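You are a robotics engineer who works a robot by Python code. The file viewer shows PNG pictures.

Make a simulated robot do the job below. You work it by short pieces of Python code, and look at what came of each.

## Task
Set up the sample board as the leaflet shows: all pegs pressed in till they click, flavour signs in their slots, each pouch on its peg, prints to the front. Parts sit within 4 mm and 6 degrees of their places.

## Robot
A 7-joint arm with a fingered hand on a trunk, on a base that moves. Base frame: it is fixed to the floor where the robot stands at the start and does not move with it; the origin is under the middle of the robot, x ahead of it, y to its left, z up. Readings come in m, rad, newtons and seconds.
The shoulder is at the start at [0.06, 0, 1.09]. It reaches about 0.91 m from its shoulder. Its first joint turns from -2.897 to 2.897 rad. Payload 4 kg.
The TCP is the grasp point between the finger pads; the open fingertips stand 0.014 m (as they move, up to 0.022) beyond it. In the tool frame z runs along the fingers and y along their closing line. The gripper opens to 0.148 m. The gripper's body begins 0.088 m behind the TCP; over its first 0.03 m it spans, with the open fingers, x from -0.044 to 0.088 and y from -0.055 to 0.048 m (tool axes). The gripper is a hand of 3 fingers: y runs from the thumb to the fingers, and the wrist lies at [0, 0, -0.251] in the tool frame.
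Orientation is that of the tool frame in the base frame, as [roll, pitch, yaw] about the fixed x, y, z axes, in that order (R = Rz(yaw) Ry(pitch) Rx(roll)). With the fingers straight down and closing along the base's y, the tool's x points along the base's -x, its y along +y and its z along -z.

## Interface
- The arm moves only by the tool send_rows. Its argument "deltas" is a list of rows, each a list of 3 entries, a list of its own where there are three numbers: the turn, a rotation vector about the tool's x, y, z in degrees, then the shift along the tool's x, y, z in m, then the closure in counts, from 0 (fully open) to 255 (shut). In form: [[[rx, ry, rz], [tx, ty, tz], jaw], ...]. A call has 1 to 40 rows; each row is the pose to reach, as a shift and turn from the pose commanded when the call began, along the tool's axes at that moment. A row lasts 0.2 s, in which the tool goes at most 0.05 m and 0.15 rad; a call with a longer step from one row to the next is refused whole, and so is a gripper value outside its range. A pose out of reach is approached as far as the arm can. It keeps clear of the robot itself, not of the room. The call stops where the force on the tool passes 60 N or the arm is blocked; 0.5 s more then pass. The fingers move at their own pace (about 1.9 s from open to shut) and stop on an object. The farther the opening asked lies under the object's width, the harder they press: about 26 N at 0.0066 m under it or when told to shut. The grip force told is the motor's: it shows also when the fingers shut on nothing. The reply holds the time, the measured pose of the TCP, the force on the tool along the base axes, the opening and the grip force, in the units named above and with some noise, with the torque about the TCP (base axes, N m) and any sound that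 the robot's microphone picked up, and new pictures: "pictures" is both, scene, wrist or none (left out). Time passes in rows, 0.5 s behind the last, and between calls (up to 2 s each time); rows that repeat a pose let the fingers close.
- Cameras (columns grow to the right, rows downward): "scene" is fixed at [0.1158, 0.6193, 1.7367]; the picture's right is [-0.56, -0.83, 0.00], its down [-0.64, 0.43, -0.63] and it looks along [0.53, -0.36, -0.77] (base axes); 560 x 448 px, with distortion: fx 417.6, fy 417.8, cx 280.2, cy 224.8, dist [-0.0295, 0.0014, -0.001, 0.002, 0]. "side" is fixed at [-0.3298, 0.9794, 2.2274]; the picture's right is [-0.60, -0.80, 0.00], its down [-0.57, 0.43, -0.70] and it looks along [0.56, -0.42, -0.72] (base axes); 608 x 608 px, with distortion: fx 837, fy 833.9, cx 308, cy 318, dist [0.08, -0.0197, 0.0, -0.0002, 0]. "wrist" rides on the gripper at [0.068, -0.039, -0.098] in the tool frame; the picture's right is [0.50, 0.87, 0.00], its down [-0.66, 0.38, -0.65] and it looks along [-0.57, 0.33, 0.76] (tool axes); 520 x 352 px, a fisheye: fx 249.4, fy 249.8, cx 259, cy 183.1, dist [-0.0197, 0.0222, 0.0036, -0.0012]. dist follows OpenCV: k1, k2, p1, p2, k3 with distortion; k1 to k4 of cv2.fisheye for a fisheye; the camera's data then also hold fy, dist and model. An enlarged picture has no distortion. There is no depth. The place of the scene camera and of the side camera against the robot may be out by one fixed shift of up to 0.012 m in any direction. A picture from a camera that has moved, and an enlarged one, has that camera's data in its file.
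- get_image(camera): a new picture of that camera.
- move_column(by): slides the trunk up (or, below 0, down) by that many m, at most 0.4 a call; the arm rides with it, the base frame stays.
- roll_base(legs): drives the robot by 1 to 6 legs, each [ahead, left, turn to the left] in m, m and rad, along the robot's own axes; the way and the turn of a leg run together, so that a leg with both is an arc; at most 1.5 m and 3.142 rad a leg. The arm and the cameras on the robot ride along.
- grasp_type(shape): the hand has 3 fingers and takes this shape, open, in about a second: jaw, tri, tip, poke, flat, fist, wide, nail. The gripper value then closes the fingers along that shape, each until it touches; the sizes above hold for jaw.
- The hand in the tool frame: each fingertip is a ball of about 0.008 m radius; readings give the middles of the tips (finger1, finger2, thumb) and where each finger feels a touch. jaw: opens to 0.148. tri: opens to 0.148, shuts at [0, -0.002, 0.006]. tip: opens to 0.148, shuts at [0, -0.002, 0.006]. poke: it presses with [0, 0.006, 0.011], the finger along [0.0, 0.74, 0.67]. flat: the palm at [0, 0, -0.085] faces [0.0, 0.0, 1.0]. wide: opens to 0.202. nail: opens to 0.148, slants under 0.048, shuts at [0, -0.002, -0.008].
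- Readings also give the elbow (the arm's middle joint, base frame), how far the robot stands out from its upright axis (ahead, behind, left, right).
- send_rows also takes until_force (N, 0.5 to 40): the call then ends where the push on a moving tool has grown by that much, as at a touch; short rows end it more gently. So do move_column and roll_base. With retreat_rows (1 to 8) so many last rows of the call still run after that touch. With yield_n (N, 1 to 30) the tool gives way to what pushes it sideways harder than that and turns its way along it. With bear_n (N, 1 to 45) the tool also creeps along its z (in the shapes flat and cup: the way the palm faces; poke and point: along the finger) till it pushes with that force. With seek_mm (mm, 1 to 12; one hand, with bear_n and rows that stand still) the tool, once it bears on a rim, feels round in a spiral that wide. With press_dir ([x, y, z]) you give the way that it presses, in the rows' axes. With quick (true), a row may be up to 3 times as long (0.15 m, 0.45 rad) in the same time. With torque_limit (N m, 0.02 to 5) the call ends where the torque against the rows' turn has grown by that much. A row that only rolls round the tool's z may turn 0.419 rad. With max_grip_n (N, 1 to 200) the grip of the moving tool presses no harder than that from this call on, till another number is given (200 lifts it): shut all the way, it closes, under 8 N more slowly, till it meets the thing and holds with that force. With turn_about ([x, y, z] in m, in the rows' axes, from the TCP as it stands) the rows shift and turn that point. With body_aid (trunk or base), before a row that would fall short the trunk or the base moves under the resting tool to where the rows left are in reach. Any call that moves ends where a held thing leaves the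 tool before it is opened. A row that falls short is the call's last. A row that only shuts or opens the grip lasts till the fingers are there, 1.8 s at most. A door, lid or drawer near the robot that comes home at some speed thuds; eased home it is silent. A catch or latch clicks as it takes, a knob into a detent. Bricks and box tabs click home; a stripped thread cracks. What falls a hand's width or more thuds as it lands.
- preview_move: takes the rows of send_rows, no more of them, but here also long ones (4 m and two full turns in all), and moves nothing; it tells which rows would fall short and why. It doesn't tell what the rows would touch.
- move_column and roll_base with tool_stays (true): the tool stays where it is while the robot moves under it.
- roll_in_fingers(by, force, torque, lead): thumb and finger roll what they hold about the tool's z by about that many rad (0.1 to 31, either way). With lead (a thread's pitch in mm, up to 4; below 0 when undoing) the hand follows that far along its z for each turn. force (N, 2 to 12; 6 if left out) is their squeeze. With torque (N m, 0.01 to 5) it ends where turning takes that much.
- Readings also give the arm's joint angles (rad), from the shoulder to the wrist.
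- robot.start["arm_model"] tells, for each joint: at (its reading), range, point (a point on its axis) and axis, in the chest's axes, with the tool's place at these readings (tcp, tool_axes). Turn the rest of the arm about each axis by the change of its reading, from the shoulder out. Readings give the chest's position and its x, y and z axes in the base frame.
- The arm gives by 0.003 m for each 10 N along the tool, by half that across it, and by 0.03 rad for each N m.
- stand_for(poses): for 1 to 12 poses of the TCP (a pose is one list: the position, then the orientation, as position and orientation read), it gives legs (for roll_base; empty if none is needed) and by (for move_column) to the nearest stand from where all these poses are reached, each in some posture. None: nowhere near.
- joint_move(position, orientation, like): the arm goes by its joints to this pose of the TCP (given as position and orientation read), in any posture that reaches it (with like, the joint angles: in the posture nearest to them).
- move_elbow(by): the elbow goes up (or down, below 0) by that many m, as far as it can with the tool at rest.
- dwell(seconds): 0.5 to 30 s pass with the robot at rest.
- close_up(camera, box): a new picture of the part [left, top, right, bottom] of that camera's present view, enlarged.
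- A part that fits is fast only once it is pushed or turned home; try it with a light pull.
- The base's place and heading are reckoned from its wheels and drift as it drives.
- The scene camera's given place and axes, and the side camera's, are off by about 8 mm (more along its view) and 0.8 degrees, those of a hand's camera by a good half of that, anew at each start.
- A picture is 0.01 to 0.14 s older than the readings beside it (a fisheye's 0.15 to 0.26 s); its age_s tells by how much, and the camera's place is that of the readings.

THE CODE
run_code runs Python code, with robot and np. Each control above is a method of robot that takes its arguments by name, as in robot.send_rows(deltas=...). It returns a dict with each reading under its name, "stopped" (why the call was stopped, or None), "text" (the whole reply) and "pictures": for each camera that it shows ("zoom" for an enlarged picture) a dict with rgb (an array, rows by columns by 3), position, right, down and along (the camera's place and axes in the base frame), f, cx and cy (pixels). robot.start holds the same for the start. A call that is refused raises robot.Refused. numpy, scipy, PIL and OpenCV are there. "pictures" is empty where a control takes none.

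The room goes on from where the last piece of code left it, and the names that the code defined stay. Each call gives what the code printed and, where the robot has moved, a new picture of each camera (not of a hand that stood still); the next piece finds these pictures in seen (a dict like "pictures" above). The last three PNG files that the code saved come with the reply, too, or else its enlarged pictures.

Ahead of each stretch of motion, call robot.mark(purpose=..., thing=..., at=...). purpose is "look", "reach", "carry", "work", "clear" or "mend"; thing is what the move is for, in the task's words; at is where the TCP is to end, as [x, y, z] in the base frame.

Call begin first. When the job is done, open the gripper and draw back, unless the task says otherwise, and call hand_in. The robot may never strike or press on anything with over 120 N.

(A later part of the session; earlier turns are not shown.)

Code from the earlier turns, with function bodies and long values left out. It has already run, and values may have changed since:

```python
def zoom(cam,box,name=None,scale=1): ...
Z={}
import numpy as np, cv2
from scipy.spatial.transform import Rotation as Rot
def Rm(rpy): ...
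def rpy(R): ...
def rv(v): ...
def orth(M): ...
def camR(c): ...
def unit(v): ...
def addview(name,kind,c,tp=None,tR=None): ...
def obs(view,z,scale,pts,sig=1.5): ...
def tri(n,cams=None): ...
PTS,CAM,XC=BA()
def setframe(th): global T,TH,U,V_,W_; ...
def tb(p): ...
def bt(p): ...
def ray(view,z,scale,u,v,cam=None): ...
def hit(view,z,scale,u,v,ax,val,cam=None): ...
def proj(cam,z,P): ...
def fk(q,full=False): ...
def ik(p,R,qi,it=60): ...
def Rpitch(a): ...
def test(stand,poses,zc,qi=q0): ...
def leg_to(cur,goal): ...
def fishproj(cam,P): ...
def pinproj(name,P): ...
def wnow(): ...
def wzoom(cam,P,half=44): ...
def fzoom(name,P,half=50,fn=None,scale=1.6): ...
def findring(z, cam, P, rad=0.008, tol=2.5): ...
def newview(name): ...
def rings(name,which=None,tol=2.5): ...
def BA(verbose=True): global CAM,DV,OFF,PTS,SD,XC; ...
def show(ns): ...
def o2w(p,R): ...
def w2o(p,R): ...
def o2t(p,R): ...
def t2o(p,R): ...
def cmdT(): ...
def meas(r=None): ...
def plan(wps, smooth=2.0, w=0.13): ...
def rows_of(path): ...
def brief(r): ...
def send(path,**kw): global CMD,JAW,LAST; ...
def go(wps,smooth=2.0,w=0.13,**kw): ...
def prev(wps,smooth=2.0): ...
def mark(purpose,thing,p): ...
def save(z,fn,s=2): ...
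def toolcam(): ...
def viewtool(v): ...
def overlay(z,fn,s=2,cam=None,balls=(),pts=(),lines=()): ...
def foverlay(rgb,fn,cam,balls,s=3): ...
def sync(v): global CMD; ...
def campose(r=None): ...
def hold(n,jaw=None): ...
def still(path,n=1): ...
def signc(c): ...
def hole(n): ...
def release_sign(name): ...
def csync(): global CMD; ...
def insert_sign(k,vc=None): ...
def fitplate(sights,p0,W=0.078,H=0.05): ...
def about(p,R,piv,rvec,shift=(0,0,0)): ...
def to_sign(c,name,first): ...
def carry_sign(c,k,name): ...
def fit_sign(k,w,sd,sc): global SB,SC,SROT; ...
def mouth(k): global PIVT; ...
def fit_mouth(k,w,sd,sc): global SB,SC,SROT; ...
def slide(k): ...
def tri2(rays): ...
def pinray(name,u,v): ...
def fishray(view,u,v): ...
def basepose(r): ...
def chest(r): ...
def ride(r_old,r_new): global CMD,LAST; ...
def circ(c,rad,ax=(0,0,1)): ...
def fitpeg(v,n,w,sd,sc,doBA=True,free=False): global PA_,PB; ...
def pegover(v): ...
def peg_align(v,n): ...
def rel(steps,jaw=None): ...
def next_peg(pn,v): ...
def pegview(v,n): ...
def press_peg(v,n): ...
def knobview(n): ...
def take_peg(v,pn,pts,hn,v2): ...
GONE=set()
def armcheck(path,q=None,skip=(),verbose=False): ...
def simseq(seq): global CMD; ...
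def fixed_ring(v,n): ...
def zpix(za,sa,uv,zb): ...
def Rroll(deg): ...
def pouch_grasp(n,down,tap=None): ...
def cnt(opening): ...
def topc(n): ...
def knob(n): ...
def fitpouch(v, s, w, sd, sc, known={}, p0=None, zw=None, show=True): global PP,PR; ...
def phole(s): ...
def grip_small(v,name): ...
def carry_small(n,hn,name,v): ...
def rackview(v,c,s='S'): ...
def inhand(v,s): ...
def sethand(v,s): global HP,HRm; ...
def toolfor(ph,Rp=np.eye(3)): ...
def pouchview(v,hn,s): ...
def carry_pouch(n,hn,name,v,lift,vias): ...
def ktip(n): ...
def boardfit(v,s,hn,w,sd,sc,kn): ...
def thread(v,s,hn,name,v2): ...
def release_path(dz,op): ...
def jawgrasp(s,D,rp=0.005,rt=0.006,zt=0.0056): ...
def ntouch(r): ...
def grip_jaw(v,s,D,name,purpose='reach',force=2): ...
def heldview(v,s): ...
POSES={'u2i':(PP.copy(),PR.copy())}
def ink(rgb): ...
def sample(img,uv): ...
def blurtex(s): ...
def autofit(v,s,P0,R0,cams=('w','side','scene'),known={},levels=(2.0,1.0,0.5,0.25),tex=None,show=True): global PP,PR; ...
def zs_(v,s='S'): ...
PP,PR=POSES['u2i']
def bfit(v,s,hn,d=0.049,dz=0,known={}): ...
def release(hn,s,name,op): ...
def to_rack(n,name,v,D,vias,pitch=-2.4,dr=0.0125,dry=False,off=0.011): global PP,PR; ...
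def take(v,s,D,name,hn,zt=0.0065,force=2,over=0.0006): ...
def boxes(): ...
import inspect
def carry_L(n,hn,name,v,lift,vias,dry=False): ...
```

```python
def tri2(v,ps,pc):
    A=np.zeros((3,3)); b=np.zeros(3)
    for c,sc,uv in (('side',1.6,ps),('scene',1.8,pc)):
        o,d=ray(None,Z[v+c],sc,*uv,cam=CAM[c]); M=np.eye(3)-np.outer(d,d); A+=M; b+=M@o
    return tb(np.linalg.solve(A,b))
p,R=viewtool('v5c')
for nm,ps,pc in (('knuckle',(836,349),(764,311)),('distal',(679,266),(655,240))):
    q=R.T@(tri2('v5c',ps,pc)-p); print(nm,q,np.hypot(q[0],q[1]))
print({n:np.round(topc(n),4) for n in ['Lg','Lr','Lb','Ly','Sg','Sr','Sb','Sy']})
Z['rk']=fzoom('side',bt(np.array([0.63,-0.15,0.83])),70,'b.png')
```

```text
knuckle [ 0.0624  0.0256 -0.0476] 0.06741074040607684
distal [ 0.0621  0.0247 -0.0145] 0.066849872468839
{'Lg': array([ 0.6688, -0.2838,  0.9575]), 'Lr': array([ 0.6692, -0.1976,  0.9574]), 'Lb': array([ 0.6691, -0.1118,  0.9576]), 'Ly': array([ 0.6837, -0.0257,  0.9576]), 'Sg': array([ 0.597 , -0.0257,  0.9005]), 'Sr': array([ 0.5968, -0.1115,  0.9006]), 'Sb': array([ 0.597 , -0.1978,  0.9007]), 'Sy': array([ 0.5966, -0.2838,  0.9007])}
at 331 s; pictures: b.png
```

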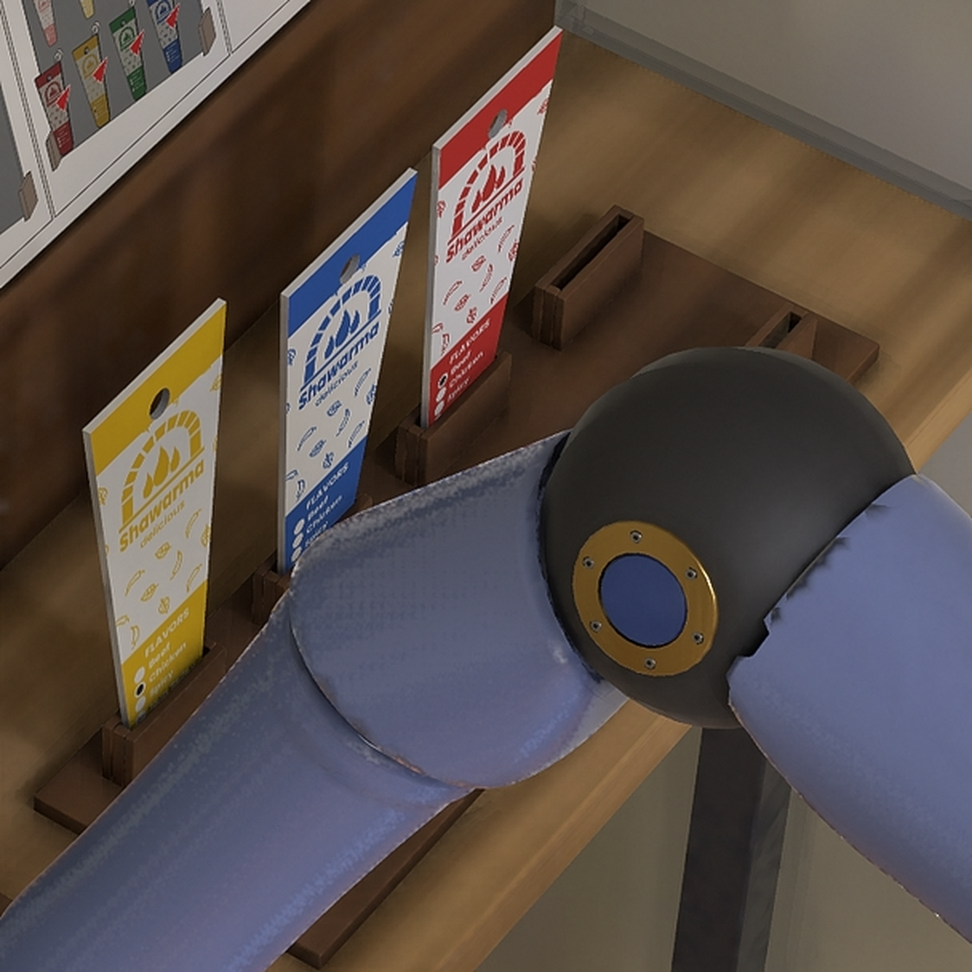

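```python
def fingerpts(j):
    op=(1-j/255)*0.148+0.0005; r=op/2+0.008; out=[]
    for ang in (30,150,270):
        e=np.array([np.cos(np.radians(ang)),np.sin(np.radians(ang)),0]); t=np.array([-e[1],e[0],0])
        ch=np.array([[r,0.006],[r+0.0105,-0.0145],[0.067+(r-0.056)*0.6,-0.0476],[0.036,-0.088]])
        for a,b in zip(ch[:-1],ch[1:]):
            for s_ in np.linspace(0,1,5):
                q=a+(b-a)*s_
                for o in (-0.003,0.003): out.append(e*q[0]+[0,0,q[1]]+t*o)
    return np.array(out)
def fcheck(path,err=(0,0,0),skip=()):
    B={k:v for k,v in boxes().items() if k not in ('holders',)+tuple(skip)}
    for n in ('Sg','Sr','Sb','Sy'):
        c=topc(n); B['h'+n]=(np.array([0.593,c[1]-0.021,0.78]),np.array([0.61,c[1]+0.021,0.814]))
    best={}; P=[o2t(pk,Rk)+(j,) for pk,Rk,j in path]
    for i,((p0,R0,j0),(p1,R1,j1)) in enumerate(zip(P[:-1],P[1:])):
        for s_ in (0,.25,.5,.75,1):
            X=p0+(p1-p0)*s_+np.array(err)*i/len(P)+fingerpts(j0+(j1-j0)*s_)@(R0+(R1-R0)*s_).T
            for n,(lo,hi) in B.items():
                d=np.linalg.norm(X-np.clip(X,lo,hi),axis=1).min()-0.0095
                if d<best.get(n,(9,))[0]: best[n]=(round(float(d),4),i)
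    print('fingers',sorted(best.items(),key=lambda x:x[1])[:5])
def to_rack(n,name,v,D,vias,pitch=-2.4,dr=0.0106,dry=False,off=0.02):
    global PP,PR
    s=n[0]; P0=topc(n)+[-0.0022,-0.0003,0.0003]; R0=rv([0,np.radians(pitch),0]); keep=PP,PR; PP,PR=P0,R0
    G,R,r_=jawgrasp(s,D,zt=0.0064); nn=PR[:,0]; p,Rc=cmdT(); op=2*(r_+dr-0.008); print('G',G,'opening',op)
    w1=[(p+[-0.002,-0.0015,0],None,None,0.004),(p+[-0.014,-0.002,0],None,None,0.008),(p+[-0.05,0,0],None,None,0.022)]
    wps=w1+[(np.array(q,float),R,cnt(op),0.044) for q in vias]+[(G-nn*0.054+[0,0.018,0.024],R,cnt(op),0.04),(G-nn*0.044+[0,0.001,0.010],R,cnt(op),0.028),(G-nn*(off+0.008)+[0,0,0.002],None,None,0.016),(G-nn*off,None,None,0.005)]
    path=still(plan(wps,2)); t=robot.preview_move(deltas=rows_of(path))['text']; armcheck(path,skip=('table',n)); fcheck(path,(-0.003,-0.001,-0.005)); print(len(path))
    if 'every row is in reach' not in t or dry: print(t); PP,PR=keep; return
    mark('reach',name,G); r=send(path); heldview(v,s); autofit(v,s,P0,R0); print('seat',zs_(v,s)); return r
to_rack('Lr','large red pouch','u6',0.072,[(0.70,0.14,0.91),(0.615,0.05,0.915)],dry=True)
```

```text
G [ 0.6651 -0.2086  0.8855] opening 0.09768457767816134
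ik err 0.0001 q end [ 0.73  1.2  -0.16  1.6  -0.78 -1.48  2.02] closest [('holders', np.float64(0.01)), ('Lb', np.float64(0.032)), ('Ly', np.float64(0.05)), ('leaflet', np.float64(0.106))]
fingers [('hSb', (0.0062, 18)), ('Lr', (0.0062, 19)), ('Lb', (0.0089, 19)), ('table', (0.0109, 20)), ('hSy', (0.0137, 20))]
22
every row is in reach
fingertips at the last pose, as now bent (base frame): [[0.683, -0.052, 0.932], [0.685, -0.042, 0.835], [0.661, 0.034, 0.892]]
at 331 s; pictures: scene, wrist, side
```

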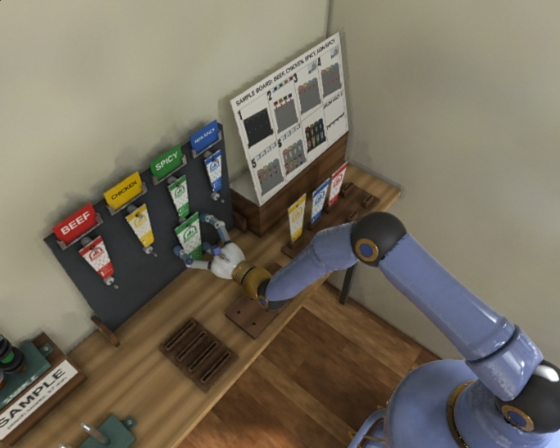

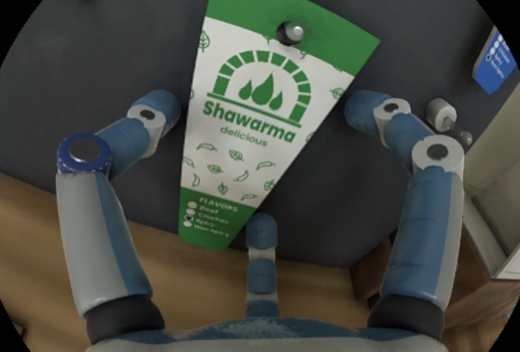

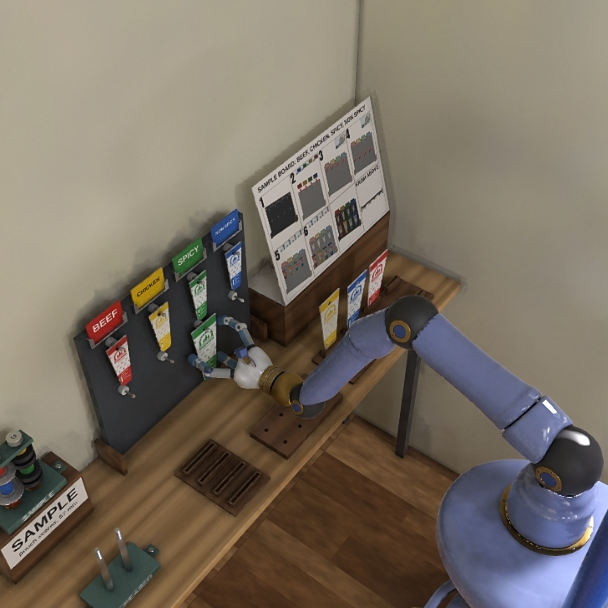

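```python
r=to_rack('Lr','large red pouch','u6',0.072,[(0.70,0.14,0.91),(0.615,0.05,0.915)])
```

```text
G [ 0.6651 -0.2086  0.8855] opening 0.09768457767816134
ik err 0.0001 q end [ 0.73  1.2  -0.16  1.6  -0.78 -1.48  2.02] closest [('holders', np.float64(0.01)), ('Lb', np.float64(0.032)), ('Ly', np.float64(0.05)), ('leaflet', np.float64(0.106))]
fingers [('hSb', (0.0062, 18)), ('Lr', (0.0062, 19)), ('Lb', (0.0089, 19)), ('table', (0.0109, 20)), ('hSy', (0.0137, 20))]
22
t 335.2 stop None | tcp [ 0.6427 -0.2067  0.8856] err mm [-2.4  1.9  0.9] rot mrad [ 0.1  4.9 -8.7] | F [0.  0.  0.1] w 0.0964 gf 0.1
    fingertips: [[0.0493, 0.0278, 0.0055], [-0.0491, 0.0279, 0.0054], [0.0004, -0.0573, 0.0061]]
    joint angles: [0.719, 1.19, -0.175, 1.621, -0.763, -1.48, 2.018]
    joints allow a turn about the tool's z of: [1.222, -6.109]
    trunk travel left (down, up): [-0.51, 0.08]
match [0.99, 0.99, 0.96] top [ 0.6677 -0.1989  0.9566] roll,pitch,yaw [-0.11 -2.76 -0.01] cam shift [-1.9 -2.3 -2.2 -0.5 -0.7  0.9]
seat [31.2 31.9 31.1]
at 335 s; pictures: scene, wrist, side, a.png, b.png, c.png
```

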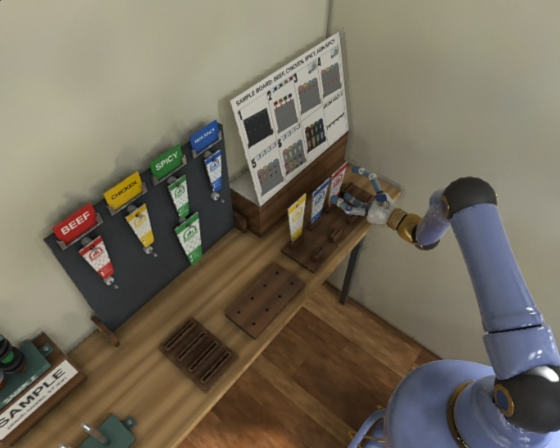

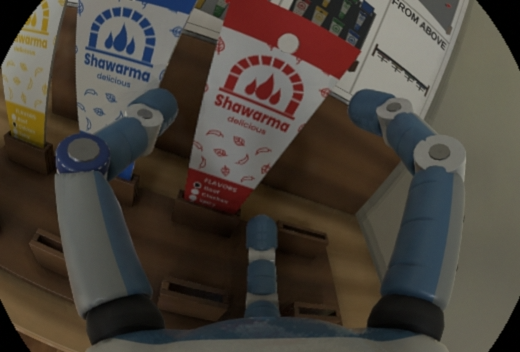

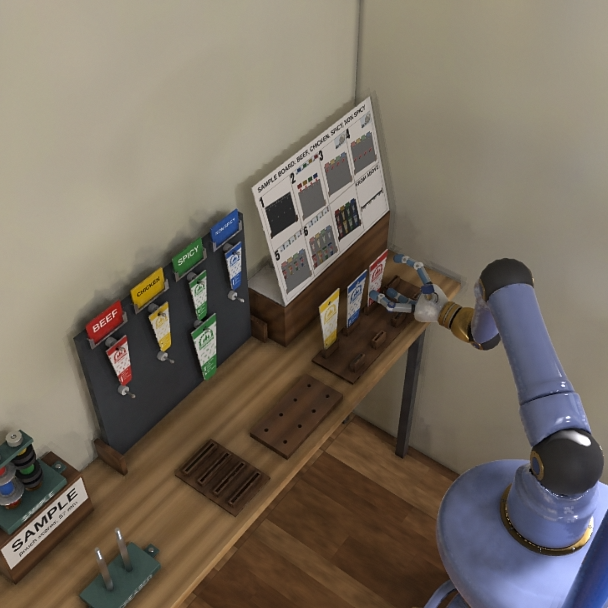

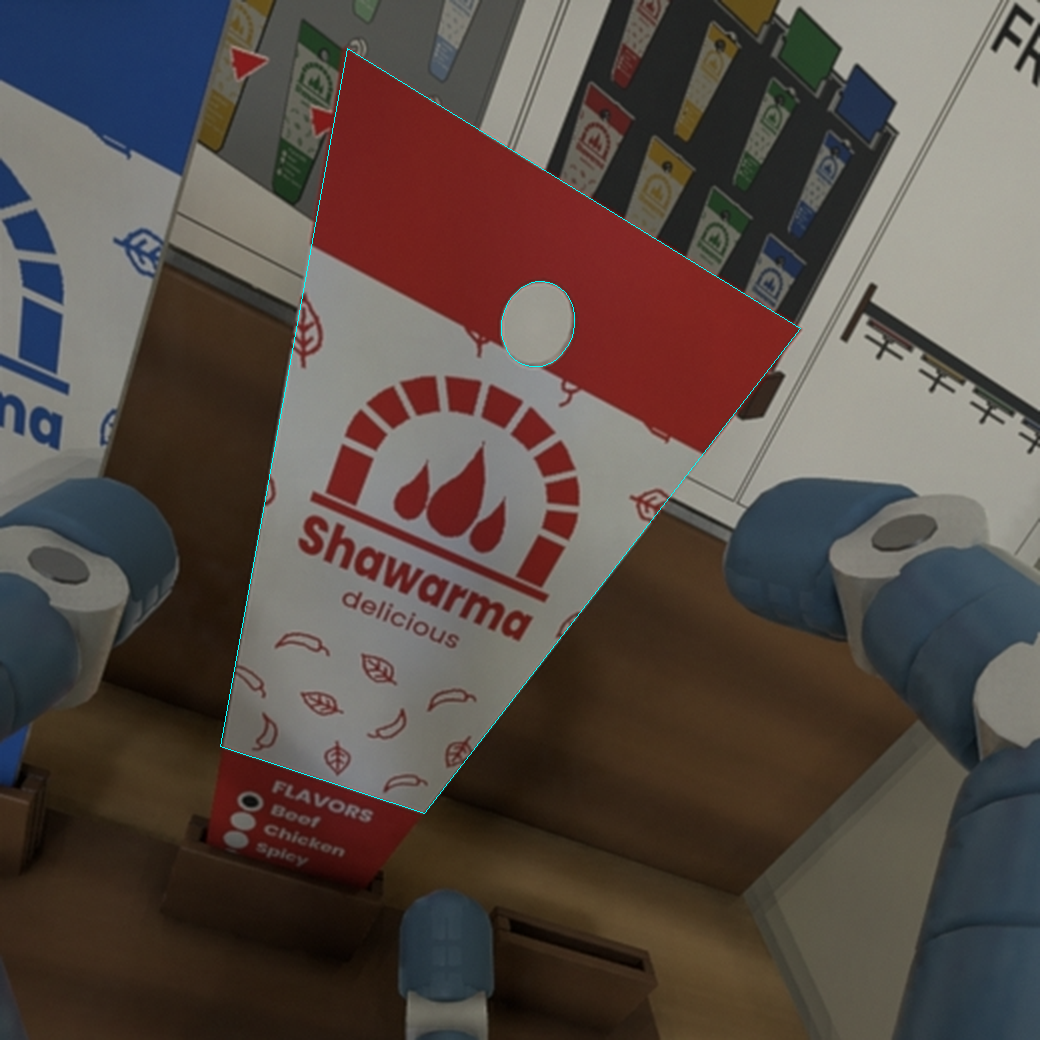

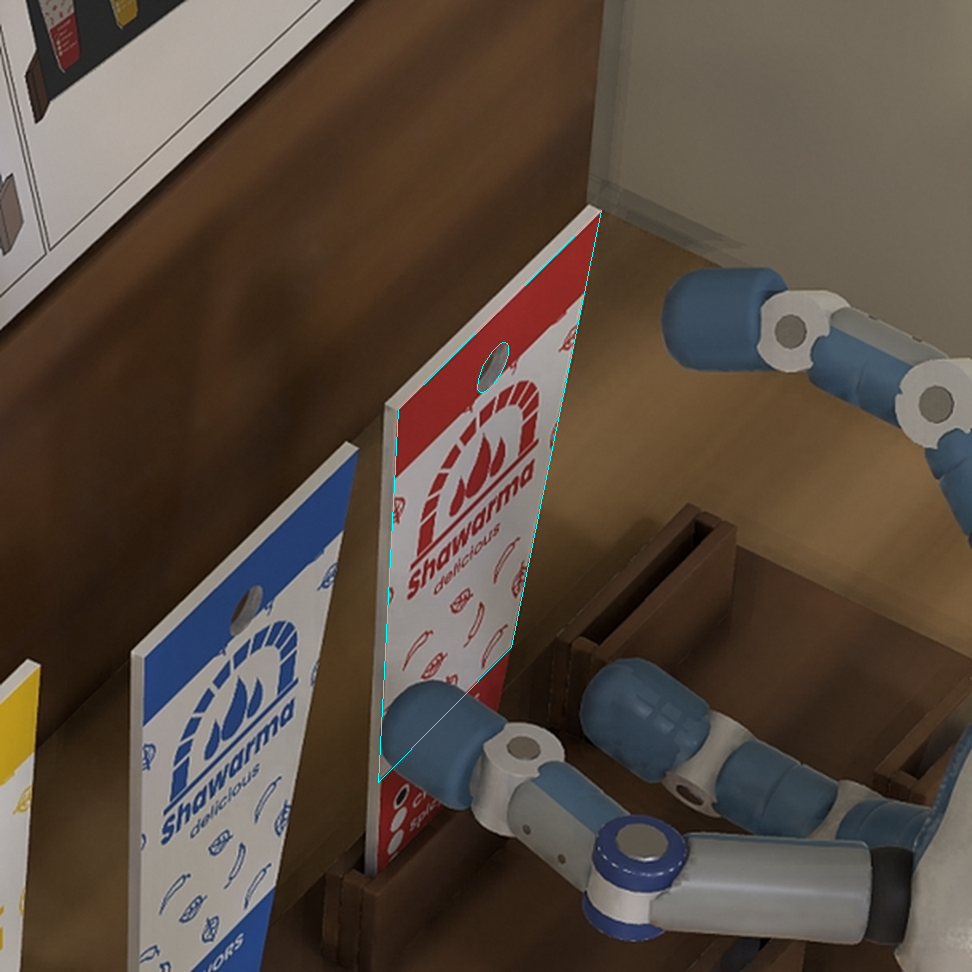

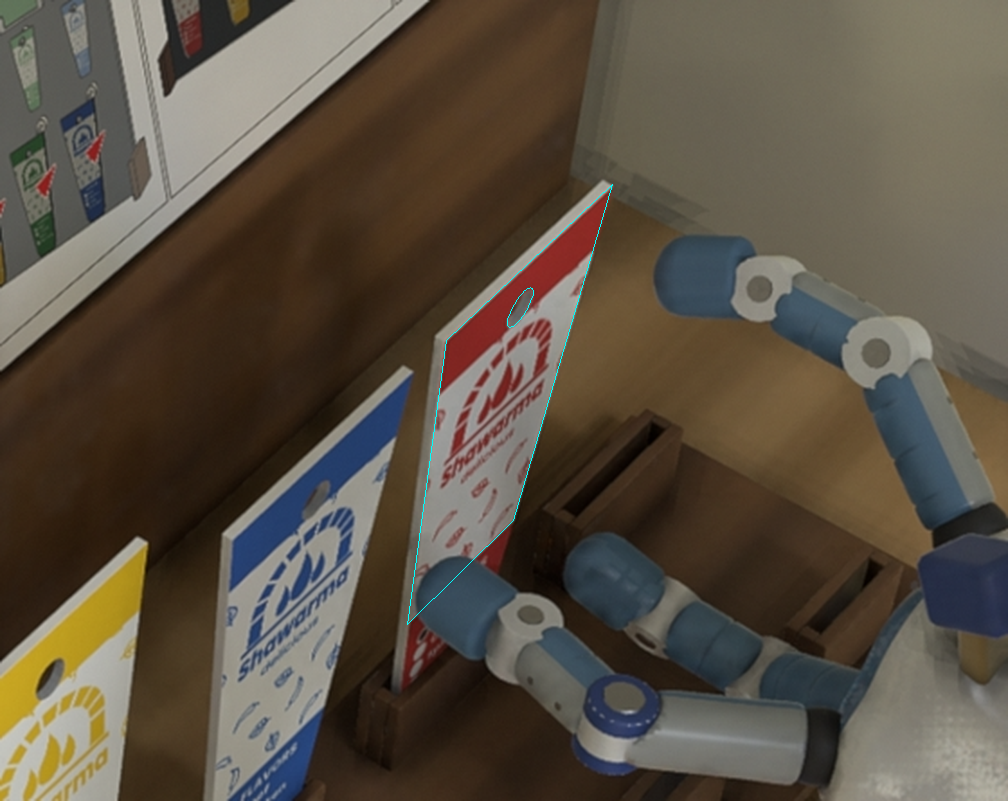

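```python
def takeL(v,name,hn,D=0.075,zt=0.0065,force=2,over=0.0009,rp=0.0074):
    s='L'; sync(v); G,R,r_=jawgrasp(s,D,rp=rp,zt=zt+over); n=PR[:,0]; print('from',np.round((cmdT()[0]-G)*1000,1))
    mark('reach',name,G)
    r=send(still(plan([(G-n*0.014,R,None,0.007),(G-n*0.005,R,None,0.006),(G,None,None,0.003)],1,w=0.03)))
    heldview(v+'a',s); q=autofit(v+'a',s,PP,PR); z=zs_(v+'a',s); print('seat',z,'off',np.round((jawgrasp(s,D,rp=rp,zt=zt)[0]-viewtool(v+'a')[0])*1000,1))
    if q<0.8 or z.min()<4 or z.max()>9: print('ODD'); return
    if z.min()<5.8 or z.max()>7.2: print('SEAT?'); return
    return closeL(v,name,hn,force)
def closeL(v,name,hn,force=2):
    s='L'; r=send(hold(2,255),max_grip_n=force)
    heldview(v+'c',s); autofit(v+'c',s,PP,PR); z=zs_(v+'c',s); print('seat closed',z)
    if z.min()<4.6 or z.max()>7.8 or ntouch(r)<2: print('GRIP?'); return
    p,R=cmdT(); mark('carry',name,hole(hn)+[-0.026,-0.012,-0.063])
    r=send(plan([(p+PR[:,2]*0.012+[-0.0007*np.sign(PR[0,2]),0,0],None,None,0.003)],1))
    heldview(v+'d',s); autofit(v+'d',s,PP+PR[:,2]*0.0125,PR); z=zs_(v+'d',s); print('seat lifted',z); sethand(v+'d',s)
    return r
print(jawgrasp('L',0.075)[0],jawgrasp('L',0.075,rp=0.0074)[0])
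r=takeL('u6','large red pouch','hb0')
```

```text
[ 0.6672 -0.2096  0.8815] [ 0.6672 -0.2111  0.8815]
sync [-3.9 -0.6 -0.1] [-1.8  2.4 -6.4]
from [-24.2   2.    3.2]
t 336.7 stop None | tcp [ 0.6671 -0.2101  0.8821] err mm [1.7 1.  0.7] rot mrad [ 1.8 -1.6  2.9] | F [-0.6 -0.1  1. ] w 0.0964 gf 0.0
    fingertips: [[0.0493, 0.0278, 0.0055], [-0.0491, 0.0279, 0.0054], [0.0004, -0.0573, 0.0061]]
    joint angles: [0.709, 1.232, -0.155, 1.524, -0.754, -1.435, 2.044]
    joints allow a turn about the tool's z of: [1.222, -6.109]
    trunk travel left (down, up): [-0.51, 0.08]
match [0.99, 0.94, 0.92] top [ 0.6677 -0.199   0.9565] roll,pitch,yaw [-0.04 -2.75  0.02] cam shift [-0.3 -1.3 -2.1 -1.6 -1.6  0.6]
seat [7.1 6.9 7.3] off [ 0.6  0.5 -0.3]
SEAT?
at 337 s; pictures: scene, wrist, side, a.png, b.png, c.png
```

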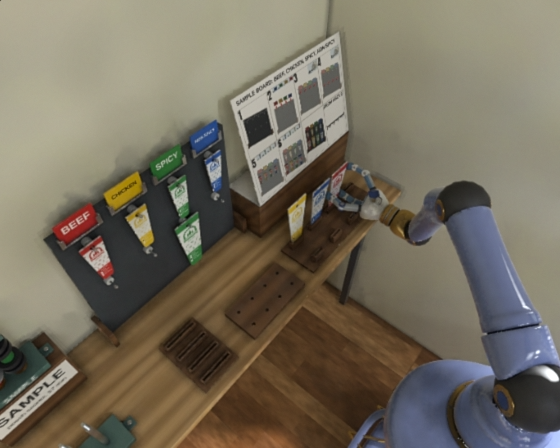

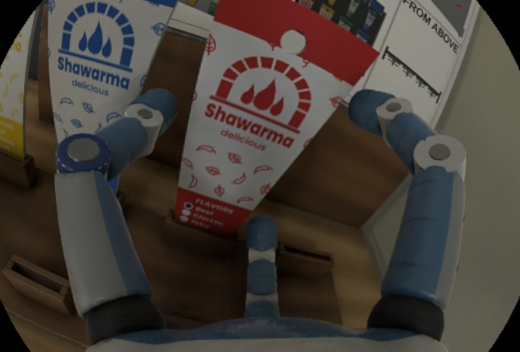

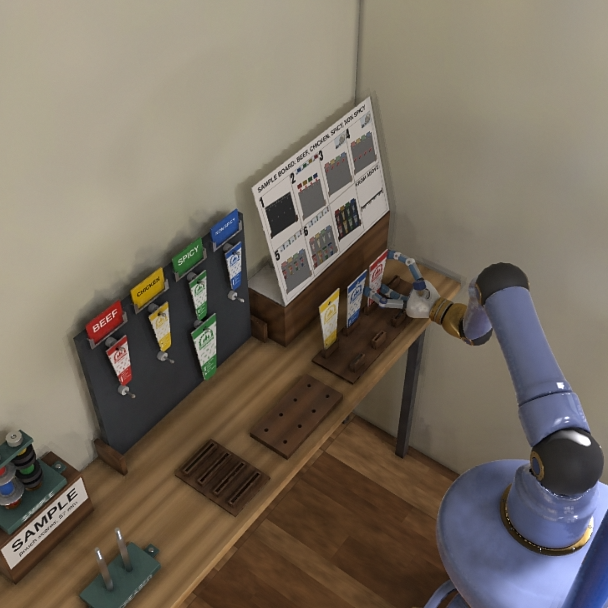

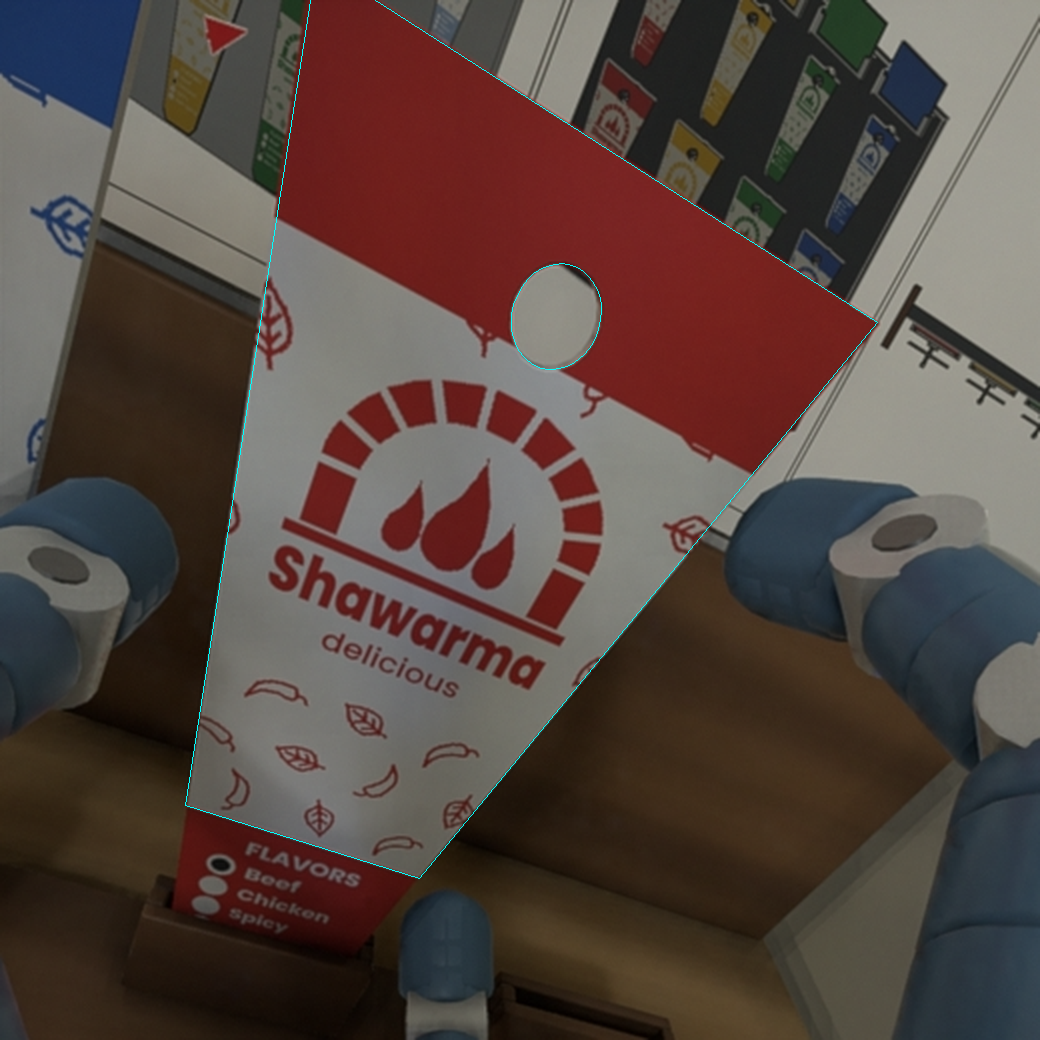

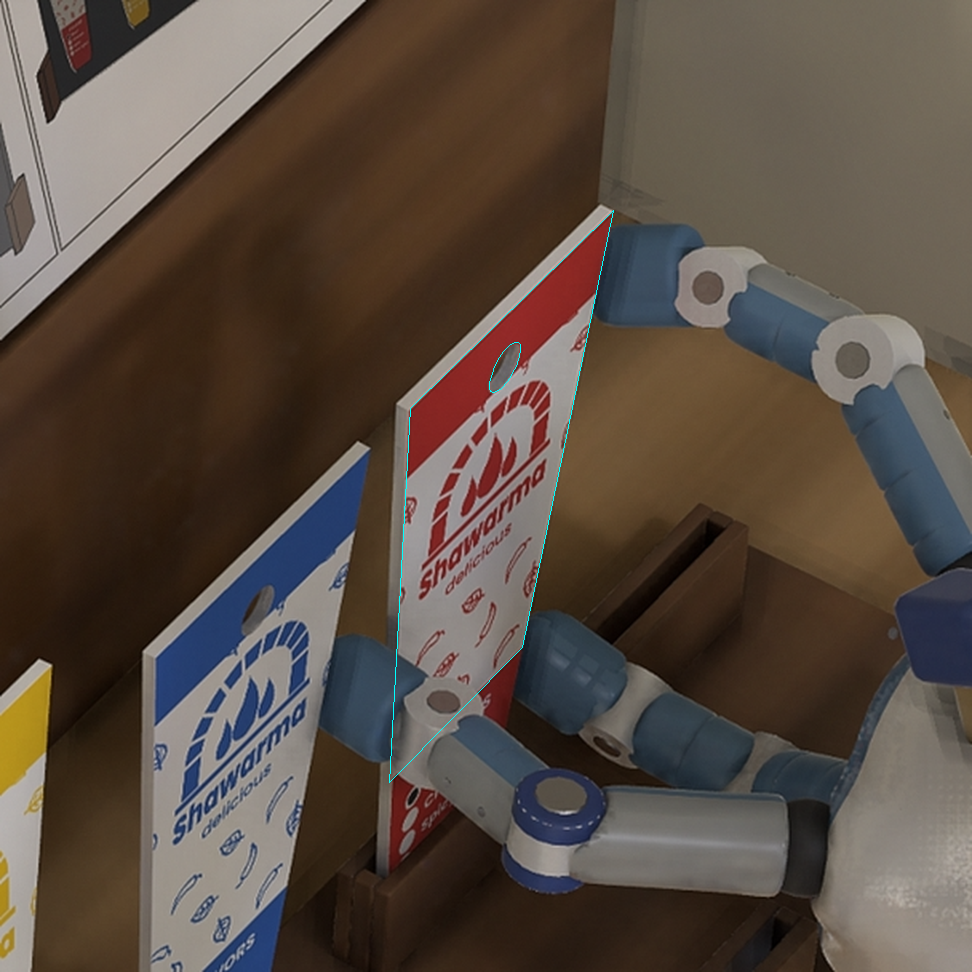

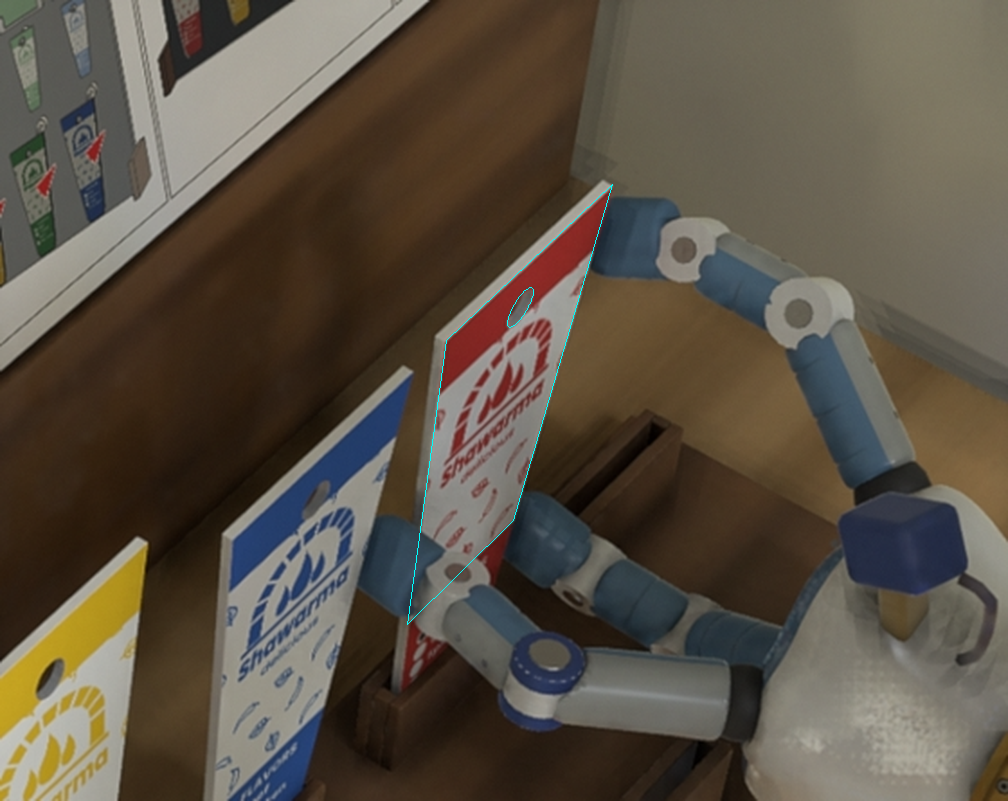

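```python
keep=PP.copy(),PR.copy()
for v in ['u3b','u3c','u4a','u4c','u5a','u5c','u5d','u5e']:
    PP,PR=POSES[v]; print(v,zs_(v,'L' if v[1]=='5' else 'S'))
PP,PR=keep
```

```text
u3b [6.6 6.4 6.5]
u3c [6.  6.5 5.8]
u4a [6.2 6.5 6.1]
u4c [5.  6.1 5.8]
u5a [6.3 6.1 6.3]
u5c [5.  6.  5.9]
u5d [4.6 5.8 5.4]
u5e [4.9 5.8 5.4]
at 337 s; pictures: none, as the robot has not moved
```

```python
r=closeL('u6','large red pouch','hb0')
```

```text
t 338.2 stop None | tcp [ 0.6669 -0.21    0.8822] err mm [1.5 1.1 0.8] rot mrad [ 1.7 -1.8  2.8] | F [0.2 0.6 0.1] w 0.0754 gf 2.0
    mean force: [-0.1, 0.16, 0.16]
    fingertips: [[0.035, 0.0211, 0.006], [-0.0392, 0.0229, 0.0054], [-0.0001, -0.0482, 0.006]]
    touch: [[0.0351, 0.0151, 0.005], -, [0.0025, -0.0418, 0.0064]]
    joint angles: [0.709, 1.23, -0.155, 1.524, -0.754, -1.435, 2.042]
    joints allow a turn about the tool's z of: [1.222, -6.109]
    trunk travel left (down, up): [-0.51, 0.08]
match [0.99, 0.94, 0.92] top [ 0.6675 -0.199   0.9571] roll,pitch,yaw [-0.22 -2.83 -0.16] cam shift [ 0.5 -1.  -1.9 -3.6 -2.3  1. ]
seat closed [6.2 6.1 6.6]
t 339.6 stop None | tcp [ 0.6664 -0.2116  0.8932] err mm [ 0.9 -0.5 -0.2] rot mrad [ 1.8 -1.6  2.9] | F [-0.1  0.1 -1. ] w 0.0719 gf 2.2
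    fingertips: [[0.0332, 0.0203, 0.0053], [-0.0356, 0.0203, 0.0059], [-0.0006, -0.0485, 0.0061]]
    touch: [[0.033, 0.0156, 0.0065], [-0.0357, 0.0151, 0.0057], [0.0015, -0.0404, 0.0056]]
    joint angles: [0.707, 1.199, -0.155, 1.546, -0.757, -1.428, 2.049]
    joints allow a turn about the tool's z of: [1.222, -6.109]
    trunk travel left (down, up): [-0.51, 0.08]
match [0.99, 0.94, 0.92] top [ 0.6675 -0.1996  0.9691] roll,pitch,yaw [-0.3  -3.09 -0.4 ] cam shift [ 0.2 -2.4 -1.5 -1.5 -1.3  0.9]
seat lifted [5.7 5.9 6.5]
at 340 s; pictures: scene, wrist, side, a.png, b.png, c.png
```

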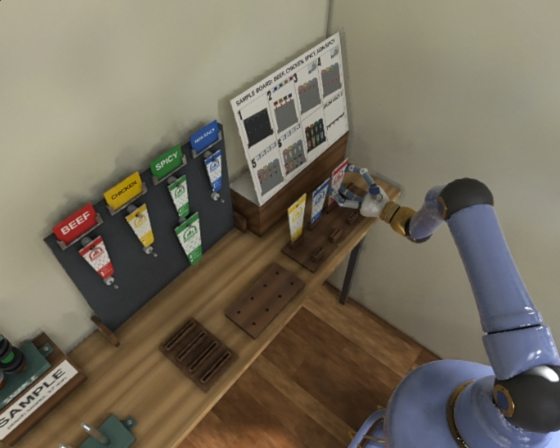

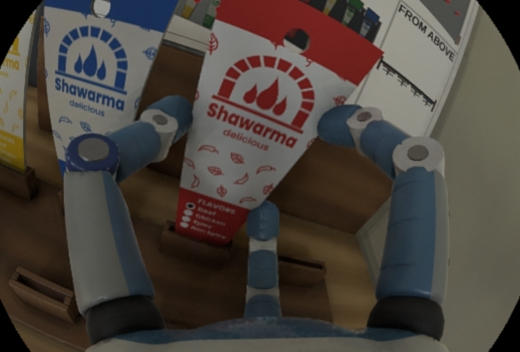

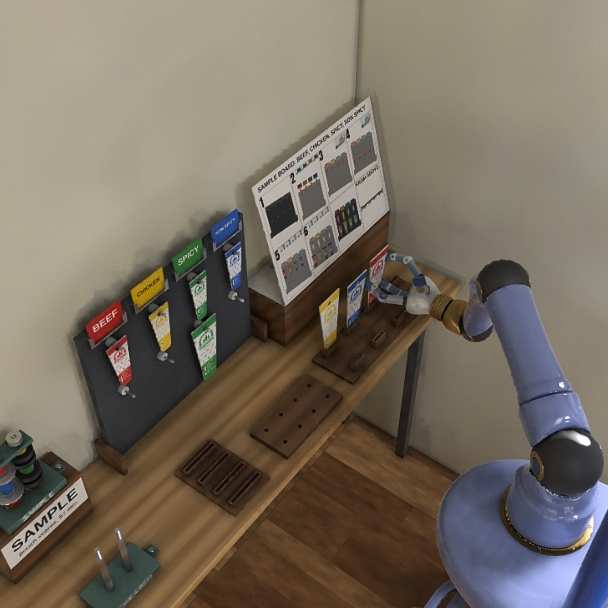

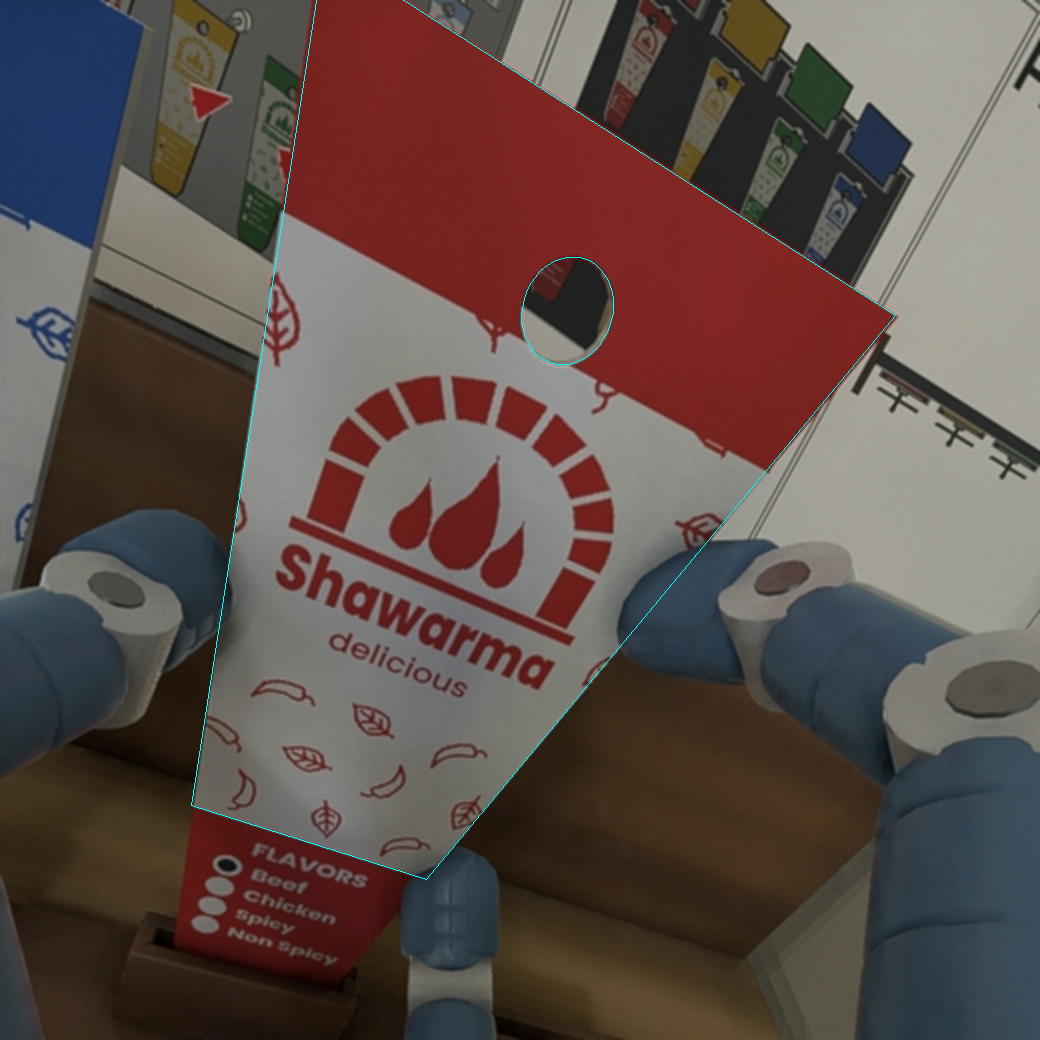

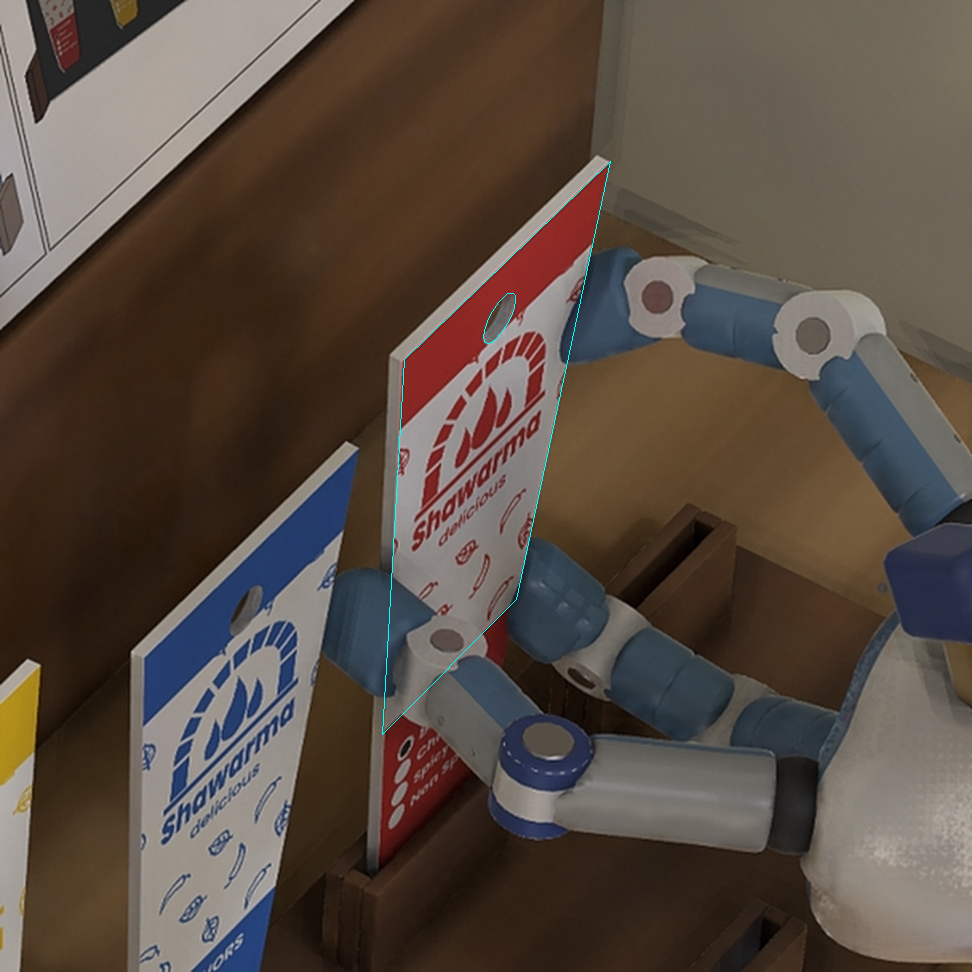

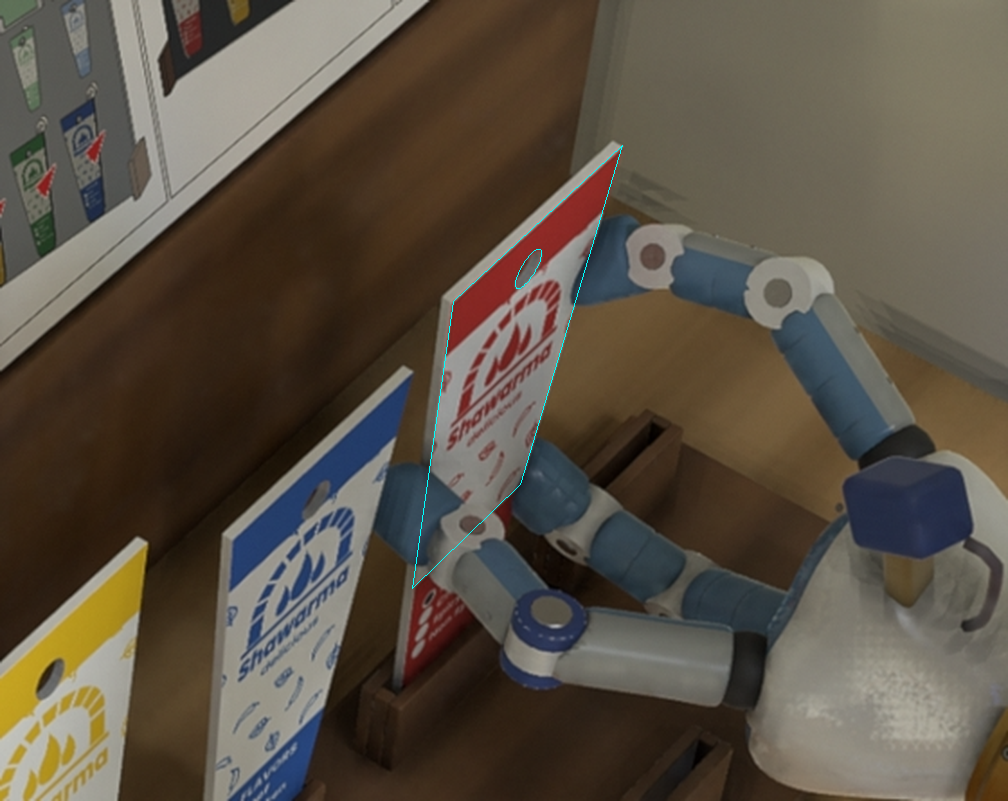

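```python
def carry_L(n,hn,name,v,lift,vias,dry=False):
    p,R=cmdT(); a=PR[:,2]; h=hole(hn); H,RH=toolfor(h+[-0.052,0,-0.002])
    GONE.add(n)
    wps=[(p+a*lift,None,None,0.006),(p+a*(lift+0.02),None,None,0.016)]+[(np.array(q,float),RH,None,0.034) for q in vias]
    wps+=[(H+[-0.030,0,0.006],RH,None,0.034),(H+[-0.007,0,0],None,None,0.016),(H,None,None,0.006)]
    path=still(plan(wps,2.5)); t=robot.preview_move(deltas=rows_of(path)[:40])['text']; armcheck(path,skip=('table',))
    fcheck([(a_,b_,cnt(0.078)) for a_,b_,c_ in path])
    if dry:
        for pk,Rk,j in path: print(np.round(o2t(pk,Rk)[0],3),end=' ')
        print(len(path),t); return
    if 'every row is in reach' not in t or len(path)>40: print(len(path),t); return
    mark('carry',name,toolfor(h+[-0.021,0,-0.003])[0])
    r=send(path); pouchview(v,hn,n[0]); return r
V=[(0.622,-0.212,0.937),(0.622,0.04,0.937),(0.70,0.33,0.932)]
carry_L('Lr','hb0','large red pouch','v6',0.018,V,dry=True)
```

```text
ik err 0.0002 q end [-0.23  1.28  0.44  1.37  0.35 -1.22  1.1 ] closest [('holders', np.float64(0.019)), ('Lb', np.float64(0.02)), ('Ly', np.float64(0.046)), ('leaflet', np.float64(0.089))]
fingers [('Lb', (0.0024, 0)), ('hSb', (0.0184, 0)), ('hSy', (0.0254, 0)), ('table', (0.0305, 0)), ('Ly', (0.0406, 13))]
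[ 0.665 -0.211  0.895] [ 0.665 -0.211  0.898] [ 0.665 -0.211  0.903] [ 0.665 -0.211  0.911] [ 0.661 -0.211  0.921] [ 0.648 -0.21   0.931] [ 0.632 -0.2    0.936] [ 0.623 -0.176  0.937] [ 0.622 -0.144  0.937] [ 0.622 -0.111  0.937] [ 0.622 -0.078  0.937] [ 0.622 -0.045  0.937] [ 0.622 -0.012  0.937] [0.623 0.021 0.937] [0.627 0.053 0.937] [0.634 0.085 0.936] [0.643 0.117 0.936] [0.651 0.149 0.935] [0.66  0.181 0.935] [0.668 0.213 0.934] [0.677 0.244 0.933] [0.686 0.276 0.933] [0.695 0.308 0.932] [0.709 0.336 0.929] [0.727 0.363 0.923] [0.748 0.387 0.916] [0.766 0.403 0.91 ] [0.782 0.411 0.906] [0.792 0.412 0.904] [0.797 0.412 0.903] [0.798 0.412 0.903] [0.798 0.412 0.903] 32 every row is in reach
fingertips at the last pose, as now bent (base frame): [[0.663, 0.597, 0.936], [0.661, 0.603, 0.867], [0.643, 0.665, 0.91]]
at 340 s; pictures: scene, wrist, side
```

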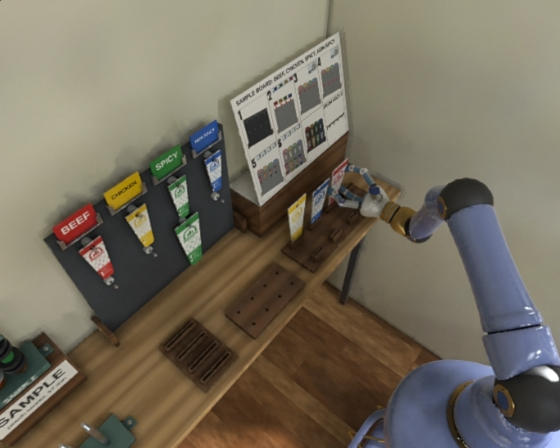

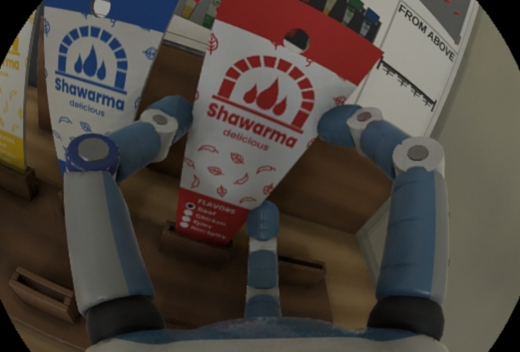

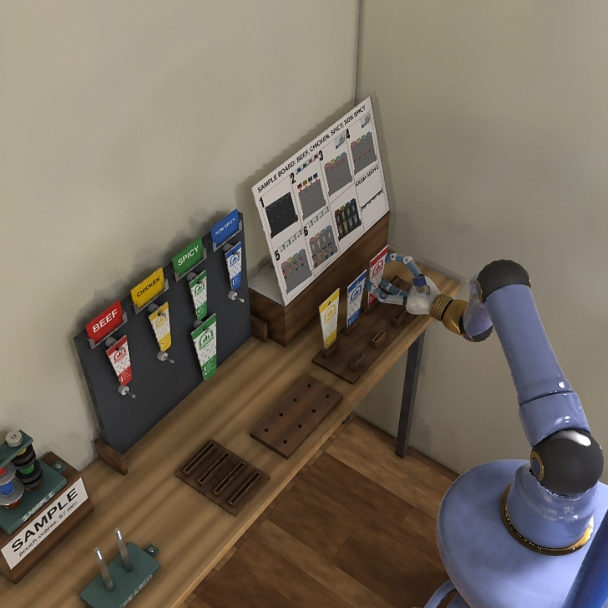

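```python
r=carry_L('Lr','hb0','large red pouch','v6',0.018,V)
bfit('v6','L','hb0',d=0.049)
```

```text
ik err 0.0002 q end [-0.23  1.28  0.44  1.37  0.35 -1.22  1.1 ] closest [('holders', np.float64(0.019)), ('Lb', np.float64(0.02)), ('Ly', np.float64(0.046)), ('leaflet', np.float64(0.089))]
fingers [('Lb', (0.0024, 0)), ('hSb', (0.0184, 0)), ('hSy', (0.0254, 0)), ('table', (0.0305, 0)), ('Ly', (0.0406, 13))]
t 346.1 stop None | tcp [0.7993 0.4141 0.9055] err mm [1.5 2.6 2.4] rot mrad [ 1.  -4.  -0.5] | F [-0.9 -0.5  0. ] w 0.0718 gf 2.0
    fingertips: [[0.0332, 0.0203, 0.0053], [-0.0372, 0.0202, 0.0061], [-0.0006, -0.0485, 0.0061]]
    touch: [[0.033, 0.0155, 0.0064], [-0.0362, 0.0149, 0.0063], [0.0012, -0.0413, 0.0066]]
    joint angles: [-0.239, 1.269, 0.442, 1.365, 0.356, -1.213, 1.098]
    joints allow a turn about the tool's z of: [2.793, -6.283]
    trunk travel left (down, up): [-0.51, 0.08]
match [0.99, 0.99, 0.99] top [0.8031 0.4246 0.9831] roll,pitch,yaw [ 0.96 -0.68 -0.04] cam shift [ 0.3 -0.2 -0.6 -0.9 -1.9  0.2]
seat [5.9 6.4 6.9] hole from peg foot mm [-51.11   1.69   2.19]
at 346 s; pictures: scene, wrist, side, a.png, b.png, c.png
```

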